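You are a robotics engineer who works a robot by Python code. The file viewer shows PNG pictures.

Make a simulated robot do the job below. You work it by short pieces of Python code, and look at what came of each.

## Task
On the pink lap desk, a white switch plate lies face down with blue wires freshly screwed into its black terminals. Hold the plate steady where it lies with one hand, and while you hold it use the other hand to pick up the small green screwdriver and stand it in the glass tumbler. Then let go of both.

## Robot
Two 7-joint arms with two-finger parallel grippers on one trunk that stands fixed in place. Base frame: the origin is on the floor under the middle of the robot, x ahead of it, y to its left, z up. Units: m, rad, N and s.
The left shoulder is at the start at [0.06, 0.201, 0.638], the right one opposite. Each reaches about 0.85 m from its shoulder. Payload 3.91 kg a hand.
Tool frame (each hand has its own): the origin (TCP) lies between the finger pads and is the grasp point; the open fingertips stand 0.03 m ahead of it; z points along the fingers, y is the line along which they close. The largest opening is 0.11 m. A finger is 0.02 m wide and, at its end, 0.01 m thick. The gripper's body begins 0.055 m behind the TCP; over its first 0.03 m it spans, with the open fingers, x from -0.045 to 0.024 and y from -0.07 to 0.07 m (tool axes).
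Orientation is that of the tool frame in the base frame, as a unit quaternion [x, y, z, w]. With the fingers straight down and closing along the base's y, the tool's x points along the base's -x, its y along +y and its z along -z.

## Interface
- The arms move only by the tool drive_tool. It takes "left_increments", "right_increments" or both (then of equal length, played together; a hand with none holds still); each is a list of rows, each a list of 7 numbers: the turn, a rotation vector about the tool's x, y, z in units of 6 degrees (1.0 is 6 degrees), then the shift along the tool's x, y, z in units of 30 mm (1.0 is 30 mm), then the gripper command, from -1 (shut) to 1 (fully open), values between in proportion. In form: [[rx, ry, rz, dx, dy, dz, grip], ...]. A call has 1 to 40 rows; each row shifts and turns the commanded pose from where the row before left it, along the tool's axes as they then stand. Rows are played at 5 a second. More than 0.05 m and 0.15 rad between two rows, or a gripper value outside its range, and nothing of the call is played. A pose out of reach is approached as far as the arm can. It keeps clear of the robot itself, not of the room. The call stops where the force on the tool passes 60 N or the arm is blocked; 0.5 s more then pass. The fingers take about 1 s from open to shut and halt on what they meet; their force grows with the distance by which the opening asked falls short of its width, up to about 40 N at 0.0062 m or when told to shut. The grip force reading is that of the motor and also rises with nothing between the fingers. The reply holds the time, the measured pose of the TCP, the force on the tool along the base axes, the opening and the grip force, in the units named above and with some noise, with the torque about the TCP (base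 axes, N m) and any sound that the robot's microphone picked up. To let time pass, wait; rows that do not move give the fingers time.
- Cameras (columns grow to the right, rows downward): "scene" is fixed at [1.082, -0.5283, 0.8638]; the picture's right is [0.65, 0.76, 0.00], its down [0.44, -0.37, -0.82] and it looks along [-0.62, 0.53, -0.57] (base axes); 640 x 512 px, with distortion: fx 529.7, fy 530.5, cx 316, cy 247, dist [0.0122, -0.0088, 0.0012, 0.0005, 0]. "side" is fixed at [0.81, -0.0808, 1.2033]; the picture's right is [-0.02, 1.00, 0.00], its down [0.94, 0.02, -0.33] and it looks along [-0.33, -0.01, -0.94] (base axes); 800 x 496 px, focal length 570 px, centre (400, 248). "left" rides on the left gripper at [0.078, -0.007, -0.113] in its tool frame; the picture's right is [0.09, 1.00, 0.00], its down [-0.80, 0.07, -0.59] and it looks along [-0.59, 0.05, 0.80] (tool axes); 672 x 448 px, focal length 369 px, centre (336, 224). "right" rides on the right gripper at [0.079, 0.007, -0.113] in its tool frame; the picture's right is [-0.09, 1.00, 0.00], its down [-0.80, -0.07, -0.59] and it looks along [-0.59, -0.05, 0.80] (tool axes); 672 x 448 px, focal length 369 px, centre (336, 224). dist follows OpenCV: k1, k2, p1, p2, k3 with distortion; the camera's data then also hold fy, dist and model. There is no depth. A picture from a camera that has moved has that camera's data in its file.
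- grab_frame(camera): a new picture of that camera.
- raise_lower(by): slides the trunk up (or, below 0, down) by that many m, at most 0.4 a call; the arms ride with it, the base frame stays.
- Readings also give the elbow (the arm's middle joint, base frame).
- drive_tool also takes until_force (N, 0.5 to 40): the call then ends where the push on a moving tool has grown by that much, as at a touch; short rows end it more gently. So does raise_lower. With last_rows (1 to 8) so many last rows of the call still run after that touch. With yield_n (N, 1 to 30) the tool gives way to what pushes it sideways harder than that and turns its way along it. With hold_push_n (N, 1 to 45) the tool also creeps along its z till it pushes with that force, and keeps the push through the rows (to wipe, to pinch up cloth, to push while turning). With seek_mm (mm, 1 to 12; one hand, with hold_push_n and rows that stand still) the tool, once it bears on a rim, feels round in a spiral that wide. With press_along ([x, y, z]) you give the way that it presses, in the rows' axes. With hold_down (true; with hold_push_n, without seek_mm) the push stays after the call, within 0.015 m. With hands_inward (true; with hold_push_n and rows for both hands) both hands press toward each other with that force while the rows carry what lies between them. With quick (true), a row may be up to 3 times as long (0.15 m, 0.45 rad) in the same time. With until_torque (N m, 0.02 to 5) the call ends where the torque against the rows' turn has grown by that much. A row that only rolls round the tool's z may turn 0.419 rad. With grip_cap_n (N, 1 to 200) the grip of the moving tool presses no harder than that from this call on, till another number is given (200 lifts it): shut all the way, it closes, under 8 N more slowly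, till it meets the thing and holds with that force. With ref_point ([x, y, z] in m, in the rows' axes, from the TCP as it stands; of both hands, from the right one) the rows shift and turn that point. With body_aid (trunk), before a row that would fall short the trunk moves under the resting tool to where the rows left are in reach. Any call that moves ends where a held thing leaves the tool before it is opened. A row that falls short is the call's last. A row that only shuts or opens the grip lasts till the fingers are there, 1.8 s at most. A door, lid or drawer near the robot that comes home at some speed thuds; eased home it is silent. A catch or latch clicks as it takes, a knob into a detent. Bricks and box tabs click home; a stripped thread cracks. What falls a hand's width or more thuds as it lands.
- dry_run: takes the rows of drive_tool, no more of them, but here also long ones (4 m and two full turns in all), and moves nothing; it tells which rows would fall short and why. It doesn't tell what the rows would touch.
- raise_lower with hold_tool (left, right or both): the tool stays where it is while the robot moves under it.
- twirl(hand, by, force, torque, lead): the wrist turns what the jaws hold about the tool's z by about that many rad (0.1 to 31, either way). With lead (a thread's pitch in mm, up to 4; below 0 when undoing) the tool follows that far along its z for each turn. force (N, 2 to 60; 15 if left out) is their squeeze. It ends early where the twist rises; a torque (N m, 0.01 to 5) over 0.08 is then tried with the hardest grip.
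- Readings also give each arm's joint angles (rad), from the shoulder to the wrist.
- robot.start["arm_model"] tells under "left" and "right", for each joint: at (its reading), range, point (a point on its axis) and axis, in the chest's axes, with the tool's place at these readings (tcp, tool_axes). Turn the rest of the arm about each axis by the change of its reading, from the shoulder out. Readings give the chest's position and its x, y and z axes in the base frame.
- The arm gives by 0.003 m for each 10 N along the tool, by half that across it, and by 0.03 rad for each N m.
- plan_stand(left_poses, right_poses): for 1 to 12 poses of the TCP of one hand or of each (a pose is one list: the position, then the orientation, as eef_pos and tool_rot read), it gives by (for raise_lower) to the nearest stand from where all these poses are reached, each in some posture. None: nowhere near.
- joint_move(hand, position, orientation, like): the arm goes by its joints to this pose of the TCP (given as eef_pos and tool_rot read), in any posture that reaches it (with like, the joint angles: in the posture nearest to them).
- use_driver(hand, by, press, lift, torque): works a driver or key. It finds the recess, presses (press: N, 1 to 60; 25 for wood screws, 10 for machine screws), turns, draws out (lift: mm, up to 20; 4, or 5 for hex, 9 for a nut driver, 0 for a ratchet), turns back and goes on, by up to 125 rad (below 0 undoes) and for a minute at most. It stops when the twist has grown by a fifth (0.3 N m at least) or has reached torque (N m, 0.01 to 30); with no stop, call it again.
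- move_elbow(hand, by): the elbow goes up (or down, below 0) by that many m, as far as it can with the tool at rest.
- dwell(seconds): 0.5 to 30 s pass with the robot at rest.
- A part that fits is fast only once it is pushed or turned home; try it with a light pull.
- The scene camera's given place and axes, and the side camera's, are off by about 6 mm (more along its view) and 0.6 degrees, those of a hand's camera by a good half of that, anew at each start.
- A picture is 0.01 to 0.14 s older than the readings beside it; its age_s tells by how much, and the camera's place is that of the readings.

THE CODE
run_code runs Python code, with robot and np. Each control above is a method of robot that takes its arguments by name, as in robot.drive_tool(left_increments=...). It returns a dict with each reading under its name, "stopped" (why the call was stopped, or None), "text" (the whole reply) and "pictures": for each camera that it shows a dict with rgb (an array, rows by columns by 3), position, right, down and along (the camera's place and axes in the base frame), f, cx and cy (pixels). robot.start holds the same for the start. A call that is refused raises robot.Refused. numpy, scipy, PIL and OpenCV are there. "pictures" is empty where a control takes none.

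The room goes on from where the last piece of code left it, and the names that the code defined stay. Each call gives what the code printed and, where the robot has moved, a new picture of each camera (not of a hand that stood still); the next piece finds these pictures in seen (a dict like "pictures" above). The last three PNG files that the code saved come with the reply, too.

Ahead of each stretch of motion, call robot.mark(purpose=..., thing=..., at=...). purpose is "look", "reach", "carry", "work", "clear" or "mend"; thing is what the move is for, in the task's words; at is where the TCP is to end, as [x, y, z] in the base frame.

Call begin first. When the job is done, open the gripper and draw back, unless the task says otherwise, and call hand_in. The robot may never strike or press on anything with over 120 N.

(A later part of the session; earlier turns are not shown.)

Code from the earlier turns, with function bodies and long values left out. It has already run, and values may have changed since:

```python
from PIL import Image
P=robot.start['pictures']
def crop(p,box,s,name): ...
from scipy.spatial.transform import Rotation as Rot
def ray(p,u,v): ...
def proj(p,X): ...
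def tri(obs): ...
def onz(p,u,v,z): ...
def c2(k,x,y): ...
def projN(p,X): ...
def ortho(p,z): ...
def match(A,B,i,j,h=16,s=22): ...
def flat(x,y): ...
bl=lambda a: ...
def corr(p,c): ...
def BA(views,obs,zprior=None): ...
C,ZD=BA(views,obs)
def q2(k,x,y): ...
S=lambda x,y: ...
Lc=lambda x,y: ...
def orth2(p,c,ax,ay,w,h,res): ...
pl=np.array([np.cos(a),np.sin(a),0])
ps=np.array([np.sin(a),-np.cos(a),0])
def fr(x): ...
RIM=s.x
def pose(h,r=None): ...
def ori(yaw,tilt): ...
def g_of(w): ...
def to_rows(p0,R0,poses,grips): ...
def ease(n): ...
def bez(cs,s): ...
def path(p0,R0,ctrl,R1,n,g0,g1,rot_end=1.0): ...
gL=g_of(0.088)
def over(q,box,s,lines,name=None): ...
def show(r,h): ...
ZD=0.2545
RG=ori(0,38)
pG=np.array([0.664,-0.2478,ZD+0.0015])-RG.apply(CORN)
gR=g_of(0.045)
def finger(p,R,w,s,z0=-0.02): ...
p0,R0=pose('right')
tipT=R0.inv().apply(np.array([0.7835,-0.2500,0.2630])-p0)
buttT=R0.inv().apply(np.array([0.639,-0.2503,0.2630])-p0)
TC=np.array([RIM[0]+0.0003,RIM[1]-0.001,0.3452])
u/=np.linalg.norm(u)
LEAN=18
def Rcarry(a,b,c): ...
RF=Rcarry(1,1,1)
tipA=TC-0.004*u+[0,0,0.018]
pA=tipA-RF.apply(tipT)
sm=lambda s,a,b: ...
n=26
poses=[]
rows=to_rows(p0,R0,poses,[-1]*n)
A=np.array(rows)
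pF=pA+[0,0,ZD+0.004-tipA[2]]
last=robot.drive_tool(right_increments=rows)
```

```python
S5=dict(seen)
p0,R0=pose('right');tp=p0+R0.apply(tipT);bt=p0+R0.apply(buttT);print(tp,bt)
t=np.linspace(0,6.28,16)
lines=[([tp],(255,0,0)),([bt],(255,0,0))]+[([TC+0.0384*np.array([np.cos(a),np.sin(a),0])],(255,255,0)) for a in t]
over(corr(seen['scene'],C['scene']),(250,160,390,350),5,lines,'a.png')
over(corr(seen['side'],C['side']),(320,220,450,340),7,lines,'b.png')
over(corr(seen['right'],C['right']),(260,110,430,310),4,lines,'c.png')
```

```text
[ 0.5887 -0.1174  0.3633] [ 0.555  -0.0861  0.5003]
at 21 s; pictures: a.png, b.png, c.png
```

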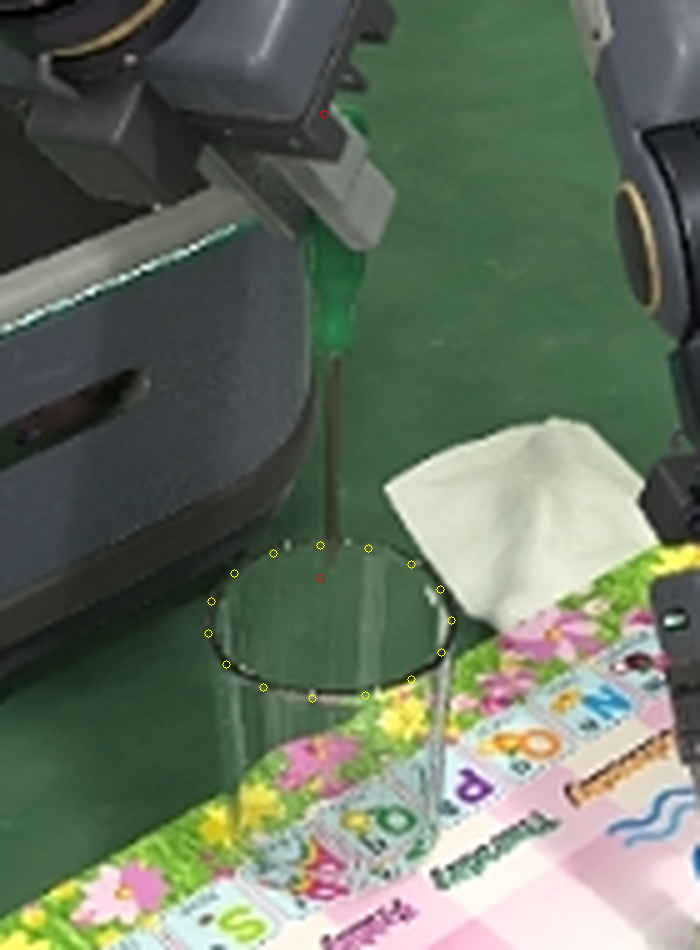

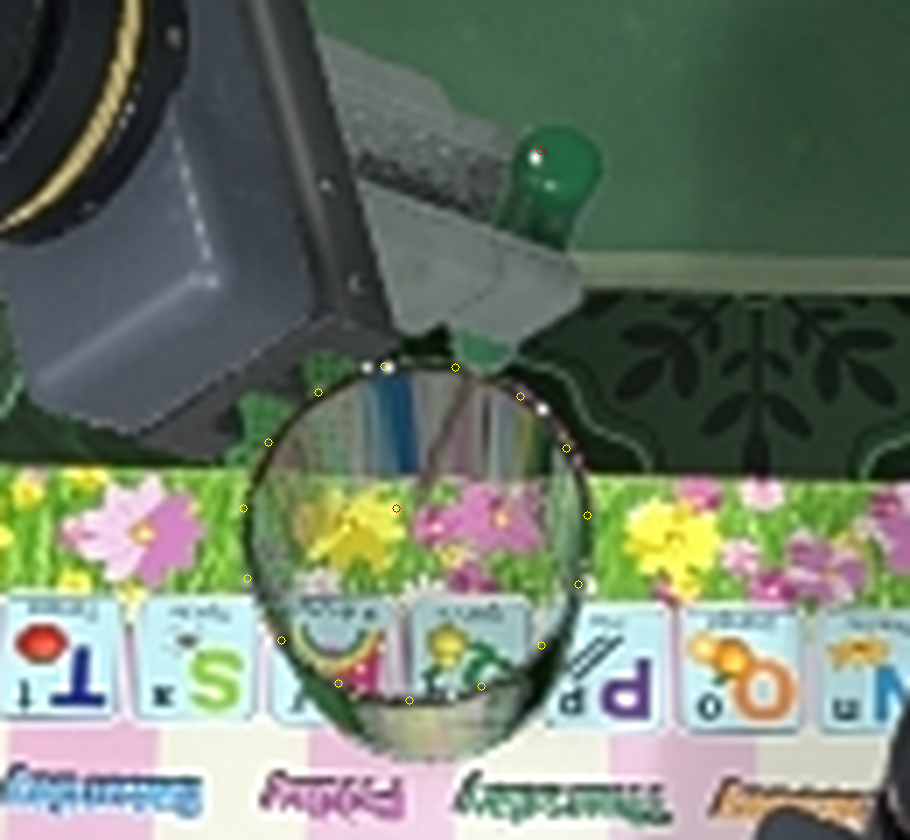

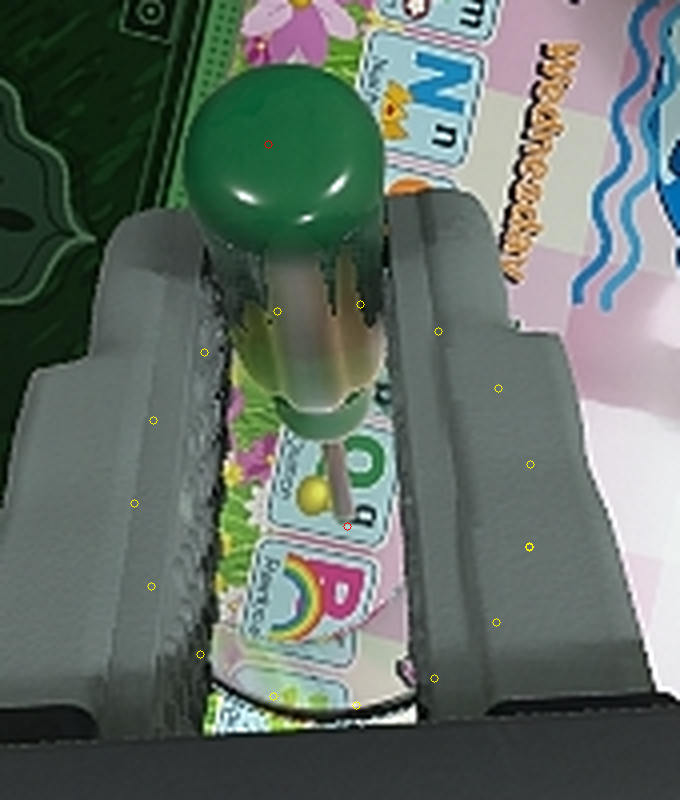

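```python
p0,R0=pose('right')
tg=p0-0.005*u+[0,0,-0.090]
last=robot.drive_tool(right_increments=path(p0,R0,[tg],R0,9,-1,-1));show(last,'right');print(tg)
if last['stopped'] is None and np.linalg.norm(last['right_contact_force'])<2.5:
    p0,R0=pose('right')
    d=R0.inv().apply([0,0,-0.0013])/0.03
    last=robot.drive_tool(right_increments=[[0,0,0,*map(float,d),-1]]*17,until_force=2.0)
    print(last['text'])
p0,R0=pose('right');print(p0+R0.apply(tipT))
```

```text
t 22.7 stopped None {'eef_pos': [0.5667, -0.1103, 0.399], 'tool_rot': [0.548, 0.773, 0.247, -0.202], 'contact_force': [0.8, 0.1, -0.4], 'wrist_torque': [-0.01, -0.03, 0.01], 'opening': 0.0163, 'finger_force': 21.8, 'joint angles': [0.086, 1.073, -0.04, 1.279, 0.421, 0.909, 0.852]}
[ 0.5666 -0.1118  0.4015]
t: 24.8
left_eef_pos: [0.744, -0.0124, 0.2868]
left_tool_rot: [0.17, 0.923, -0.062, 0.34]
left_contact_force: [-1.0, 0.7, 7.3]
left_still pressing with: 7
left_wrist_torque: [-0.02, -0.04, -0.01]
left_opening: 0.0889
left_finger_force: 0.1
left_joint angles: [-0.175, 1.656, -0.047, 0.66, -0.545, 0.218, 0.208]
left_elbow: [0.3918, 0.1357, 0.6343]
right_eef_pos: [0.5691, -0.1121, 0.3922]
right_tool_rot: [0.548, 0.773, 0.247, -0.202]
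right_contact_force: [0.6, -0.8, 0.8]
right_wrist_torque: [-0.02, -0.01, 0.01]
right_opening: 0.0163
right_finger_force: 22.7
right_joint angles: [0.093, 1.089, -0.04, 1.271, 0.421, 0.904, 0.843]
right_elbow: [0.358, -0.28, 0.7764]
right joints allow a turn about the tool's z of: [2.443, -4.538]
trunk travel left (down, up): [-0.083, 0.507]
chest position: [0.0021, -0.0006, 0.6385]
chest axes: [[1.0, 0.0, -0.0025], [0.0, 1.0, 0.0006], [0.0025, -0.0006, 1.0]]
stopped in row 8 (right hand): the force on the tool changed by as much as was asked; the commanded pose now lies on the row's line, as far along as the tool got
[ 0.5948 -0.1212  0.264 ]
at 25 s; pictures: scene, right, side
```

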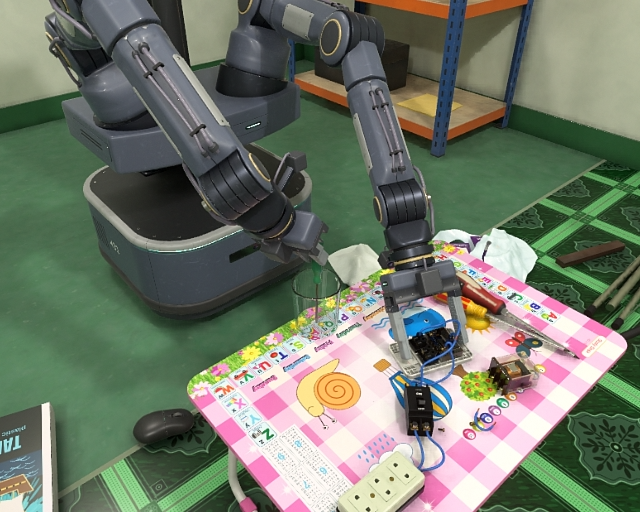

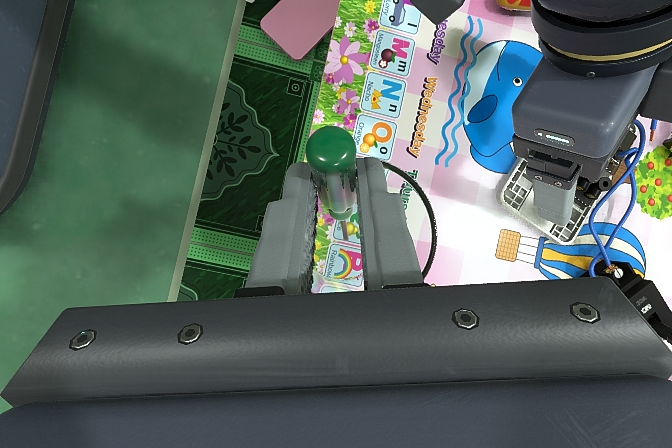

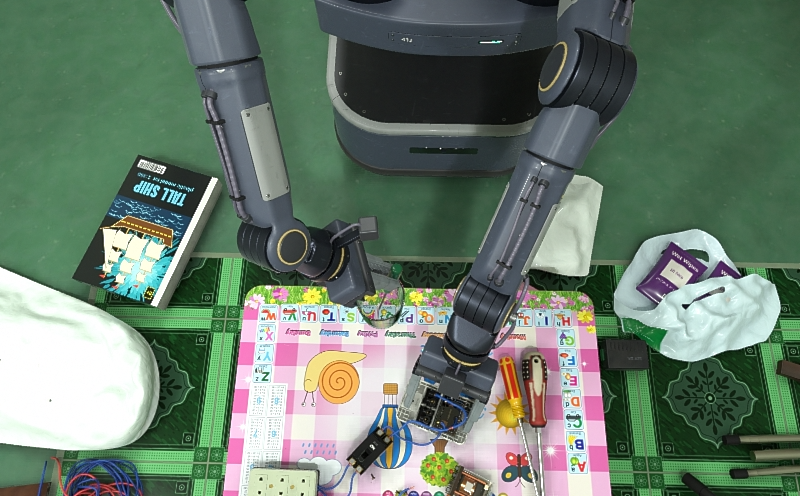

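```python
S6=dict(seen)
p0,R0=pose('right');tp=p0+R0.apply(tipT);bt=p0+R0.apply(buttT);print(tp,bt)
lines=[([tp],(255,0,0)),([bt],(255,0,0))]+[([TC+0.0384*np.array([np.cos(a),np.sin(a),0])],(255,255,0)) for a in t]
over(corr(seen['scene'],C['scene']),(260,220,380,350),7,lines,'a.png')
over(corr(seen['side'],C['side']),(320,220,450,340),7,lines,'b.png')
Image.fromarray(np.hstack([over(s['right'],(290,110,400,260),6,[]) for s in(S5,S6)])).save('c.png')
```

```text
[ 0.5948 -0.1212  0.264 ] [ 0.5611 -0.0899  0.401 ]
at 25 s; pictures: a.png, b.png, c.png
```

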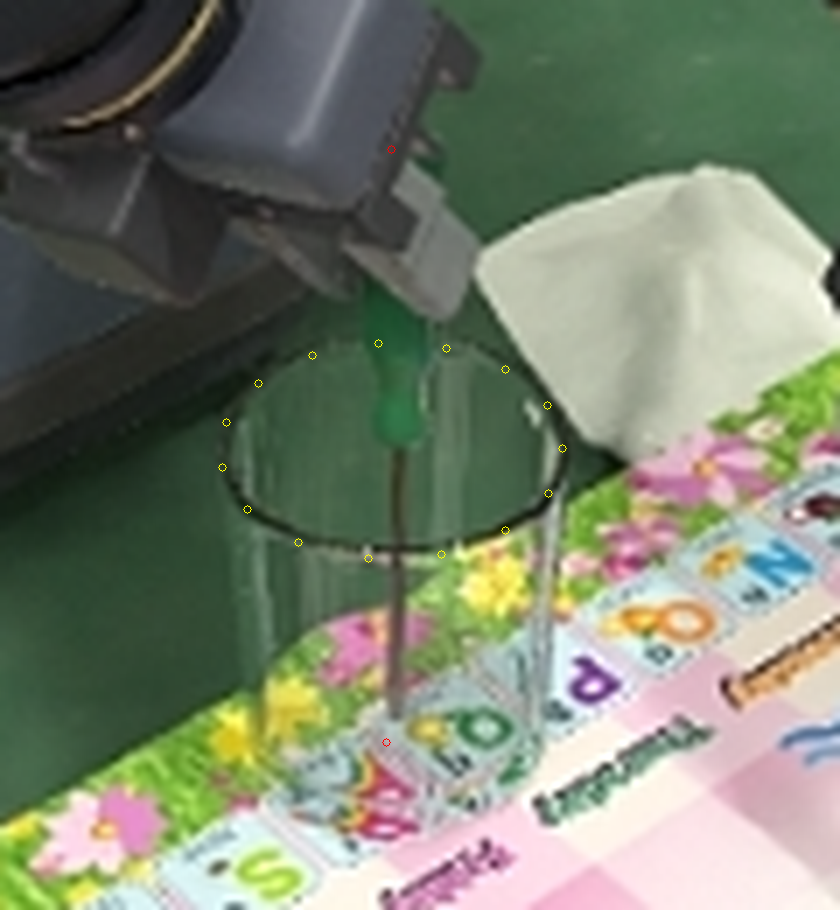

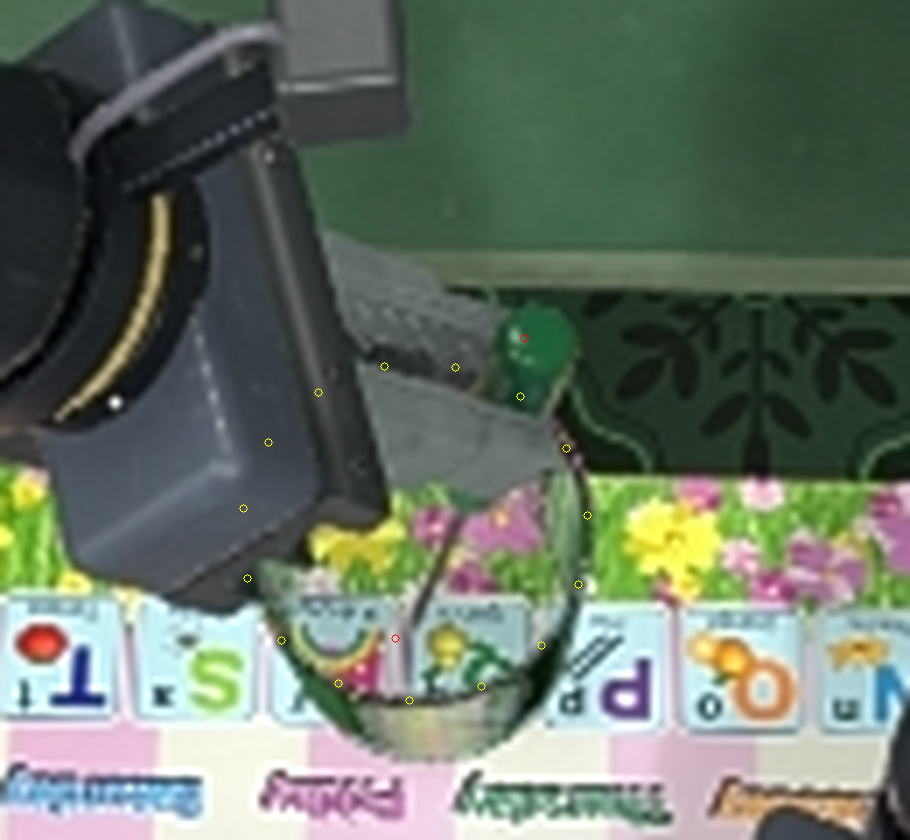

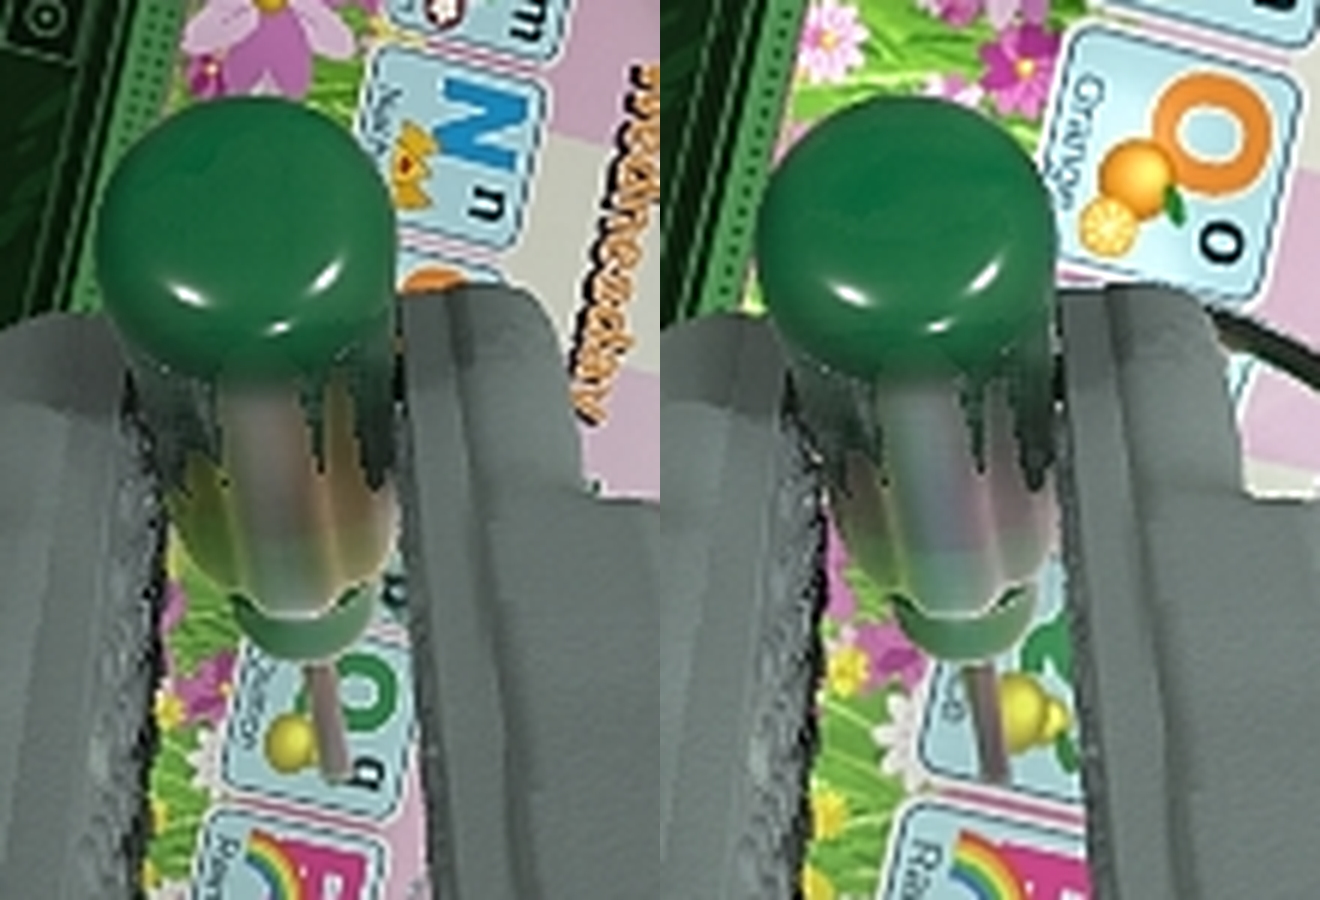

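```python
p0,R0=pose('right');zt=R0.apply([0,0,1])
out=p0-0.13*zt+[-0.01,-0.03,0]
robot.mark(purpose='clear',thing='small green screwdriver',at=out.tolist())
rows=[[0,0,0,0,0,0,g_of(w)] for w in(0.024,0.034,0.046)]+path(p0,R0,[p0-0.07*zt,out],R0,10,g_of(0.046),g_of(0.07))
last=robot.drive_tool(right_increments=rows)
print(last['text'])
```

```text
t: 28.8
left_eef_pos: [0.744, -0.0124, 0.2868]
left_tool_rot: [0.17, 0.923, -0.062, 0.34]
left_contact_force: [-0.5, 0.7, 7.6]
left_still pressing with: 7
left_wrist_torque: [-0.04, -0.05, 0.03]
left_opening: 0.0889
left_finger_force: 0.0
left_joint angles: [-0.175, 1.656, -0.047, 0.66, -0.545, 0.218, 0.206]
left_elbow: [0.3915, 0.1357, 0.6304]
right_eef_pos: [0.5644, -0.2209, 0.4961]
right_tool_rot: [0.549, 0.773, 0.248, -0.201]
right_contact_force: [-0.3, -0.2, -0.1]
right_wrist_torque: [-0.01, -0.01, 0.03]
right_opening: 0.0703
right_finger_force: 0.1
right_joint angles: [0.194, 0.852, -0.087, 1.232, 0.368, 1.203, 0.827]
right_elbow: [0.3092, -0.325, 0.8331]
right joints allow a turn about the tool's z of: [2.443, -4.538]
trunk travel left (down, up): [-0.083, 0.507]
chest position: [0.002, -0.0007, 0.6385]
chest axes: [[1.0, 0.0, -0.0023], [0.0, 1.0, 0.0008], [0.0023, -0.0008, 1.0]]
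at 29 s; pictures: scene, right, side
```

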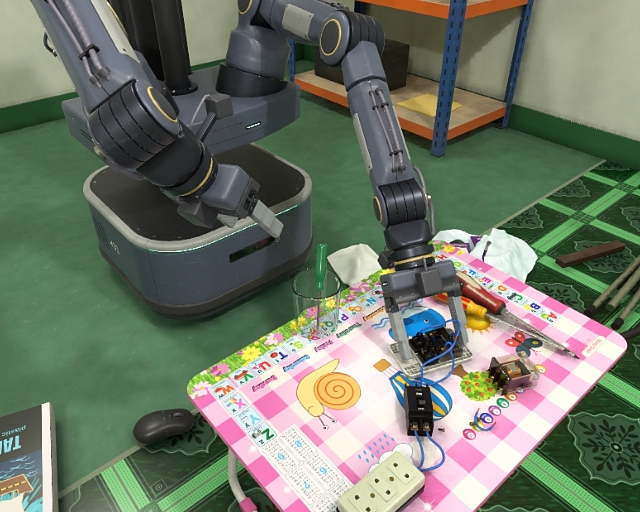

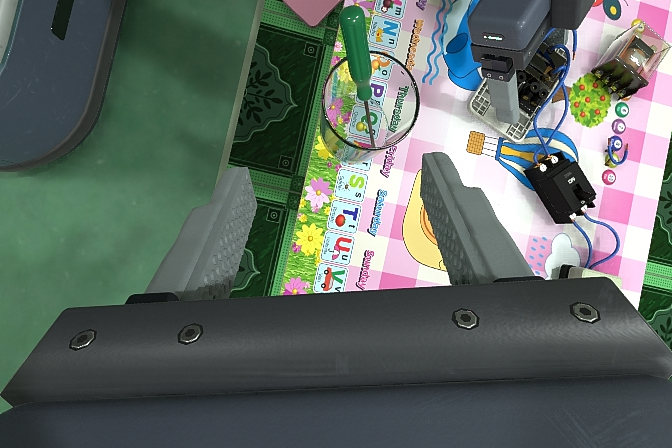

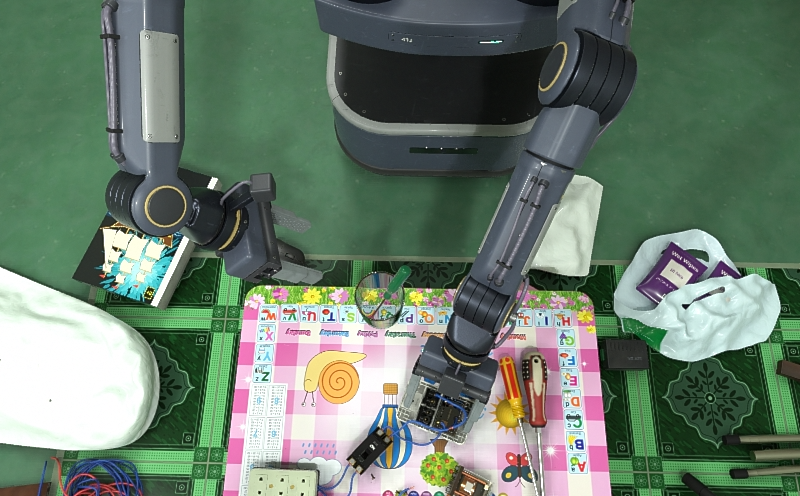

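```python
S7=dict(seen);Q7={k:corr(seen[k],C[k]) for k in('scene','side','right')}
lines=[([TC+0.0384*np.array([np.cos(a),np.sin(a),0])],(255,255,0)) for a in t]
over(Q7['scene'],(260,220,380,350),7,lines,'a.png')
over(Q7['side'],(320,220,450,340),7,lines,'b.png')
over(Q7['right'],(290,0,450,180),5,[],'c.png')
b_,e1=tri([(Q7['scene'],(323,245)),(Q7['side'],(407,269)),(Q7['right'],(351,12))])
t_,e2=tri([(Q7['scene'],(316,335)),(Q7['side'],(372,319)),(Q7['right'],(374,146))])
d=b_-t_;print(b_,t_,np.array(e1),np.array(e2),np.linalg.norm(d),np.degrees(np.arccos(d[2]/np.linalg.norm(d))))
```

```text
[ 0.5568 -0.0729  0.3821] [ 0.6096 -0.1303  0.2617] [2.  1.3 3.1] [1.8 2.8 2.5] 0.14339918400603155 32.94842746812889
at 29 s; pictures: a.png, b.png, c.png
```

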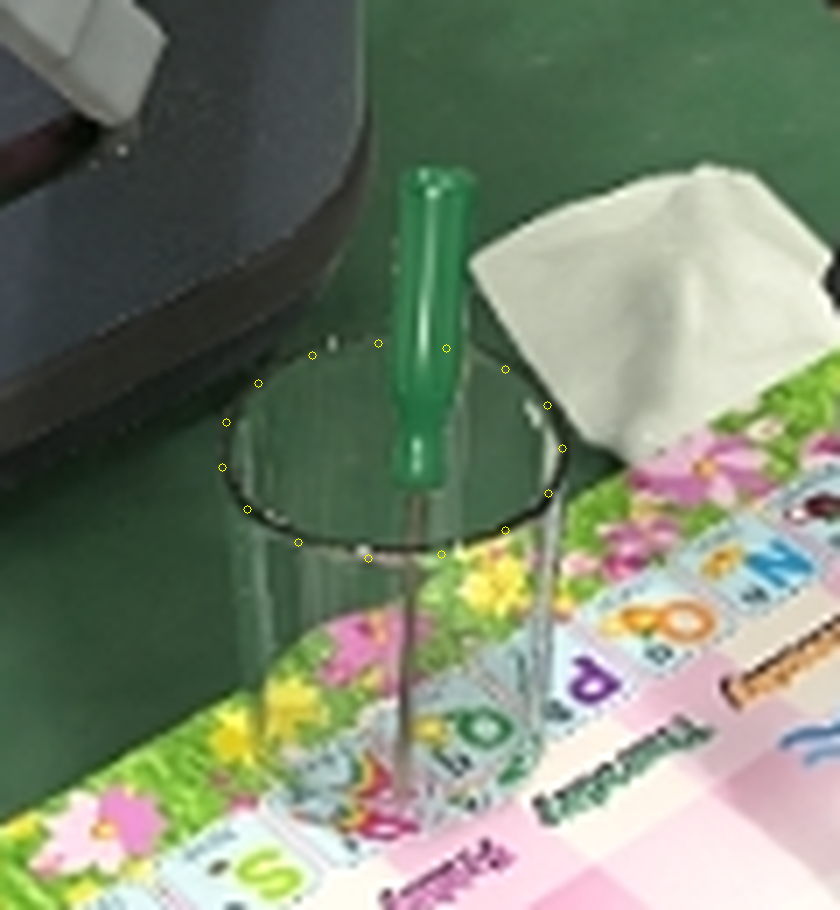

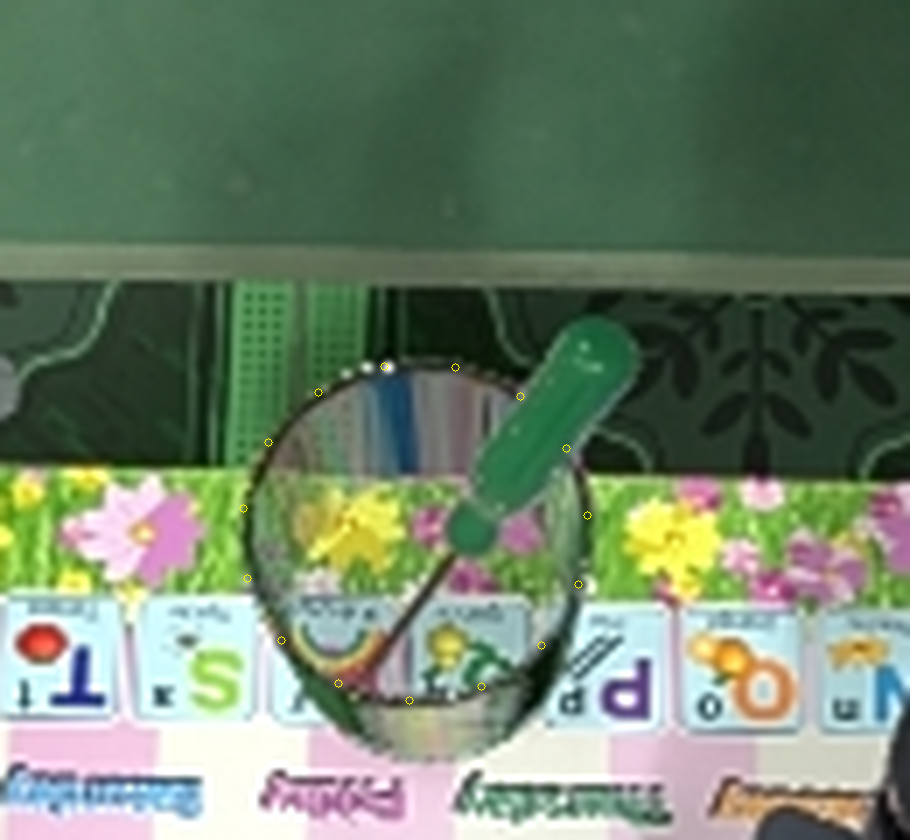

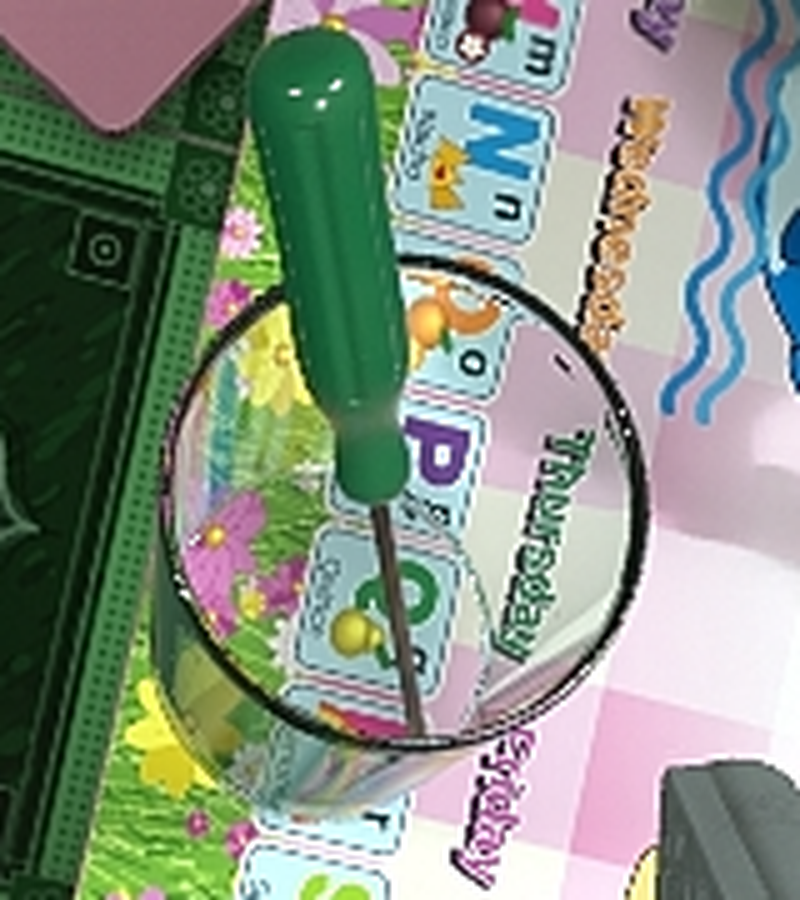

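```python
p0,R0=pose('left')
out=p0+[0,0,0.17]-0.09*ps+0.03*pl
robot.mark(purpose='clear',thing='white switch plate',at=out.tolist())
last=robot.drive_tool(left_increments=path(p0,R0,[p0+[0,0,0.05],p0+[0,0,0.12]-0.04*ps,out],R0,12,gL,gL))
print(last['text'])
F={k:robot.grab_frame(camera=k)['pictures'][k] for k in('scene','side')}
Image.fromarray(np.vstack([over(s['scene'],(180,225,640,512),2,[]) for s in(P,F)])).save('a.png')
Image.fromarray(np.vstack([over(s['side'],(215,255,615,496),2,[]) for s in(P,F)])).save('b.png')
```

```text
t: 31.6
left_eef_pos: [0.6684, 0.046, 0.4528]
left_tool_rot: [0.17, 0.924, -0.062, 0.338]
left_contact_force: [1.3, 0.5, 0.0]
left_wrist_torque: [0.0, 0.05, -0.02]
left_opening: 0.089
left_finger_force: 0.1
left_joint angles: [-0.293, 1.037, -0.173, 1.407, -0.525, 0.096, 0.276]
left_elbow: [0.3362, 0.1793, 0.8284]
right_eef_pos: [0.5645, -0.2205, 0.4958]
right_tool_rot: [0.549, 0.773, 0.248, -0.201]
right_contact_force: [-0.1, -0.7, 0.8]
right_wrist_torque: [-0.01, -0.02, 0.01]
right_opening: 0.0703
right_finger_force: 0.0
right_joint angles: [0.192, 0.852, -0.087, 1.232, 0.368, 1.201, 0.827]
right_elbow: [0.3097, -0.3225, 0.8335]
left joints allow a turn about the tool's z of: [3.84, -4.363]
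trunk travel left (down, up): [-0.083, 0.507]
chest position: [0.0023, -0.0006, 0.6385]
chest axes: [[1.0, 0.0, -0.0027], [0.0, 1.0, 0.0007], [0.0027, -0.0007, 1.0]]
at 32 s; pictures: scene, left, side, a.png, b.png
```

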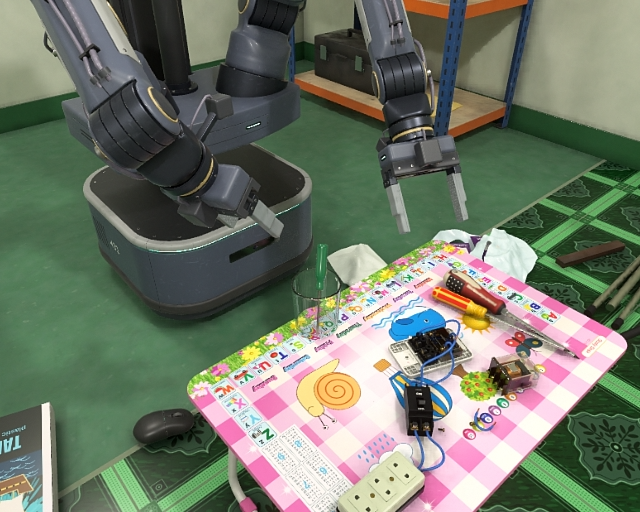

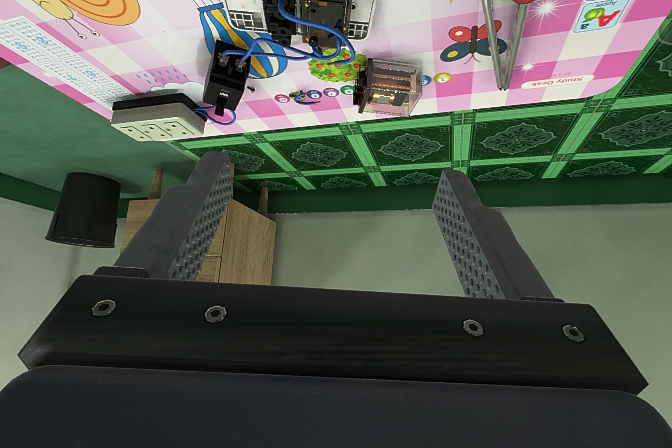

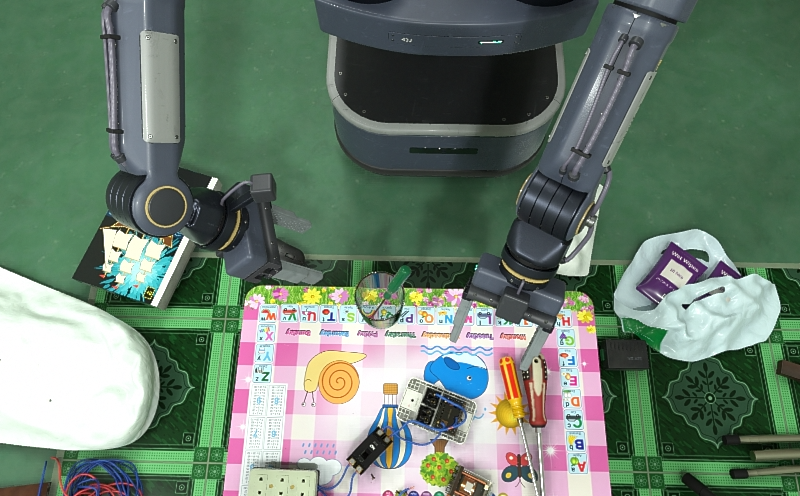

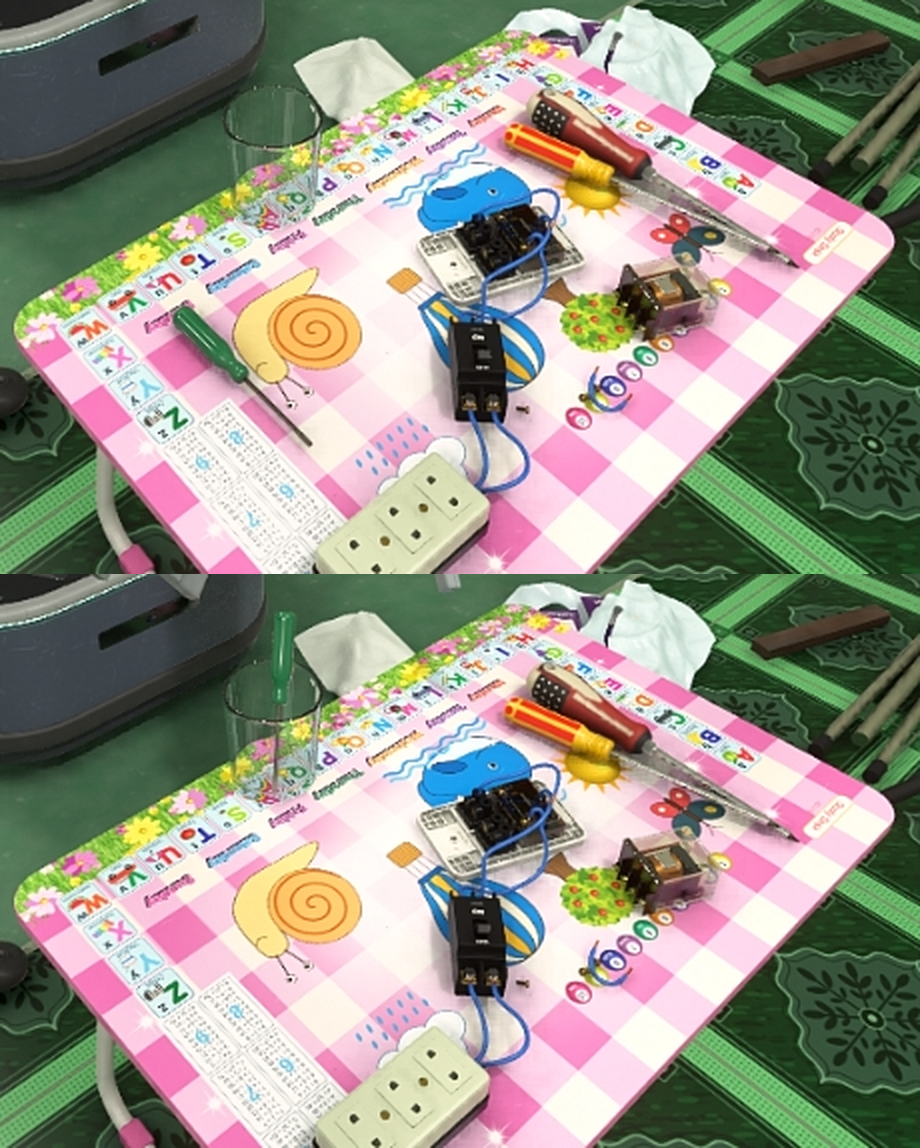

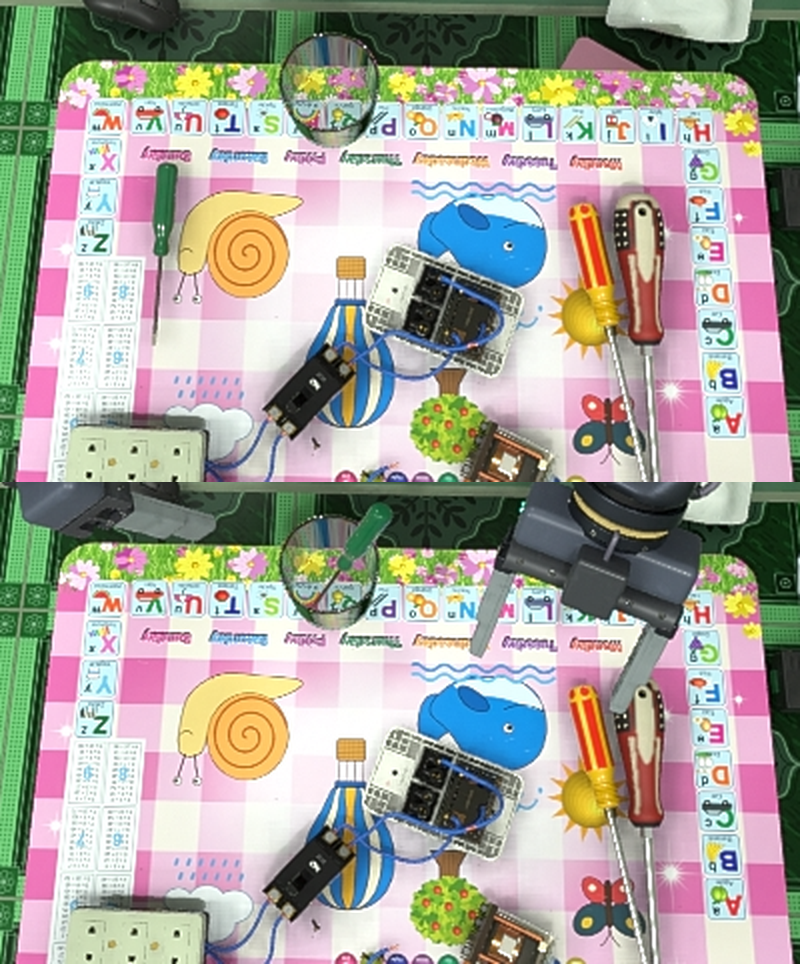

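Request:
hand_in()

```text
Handed in.
```

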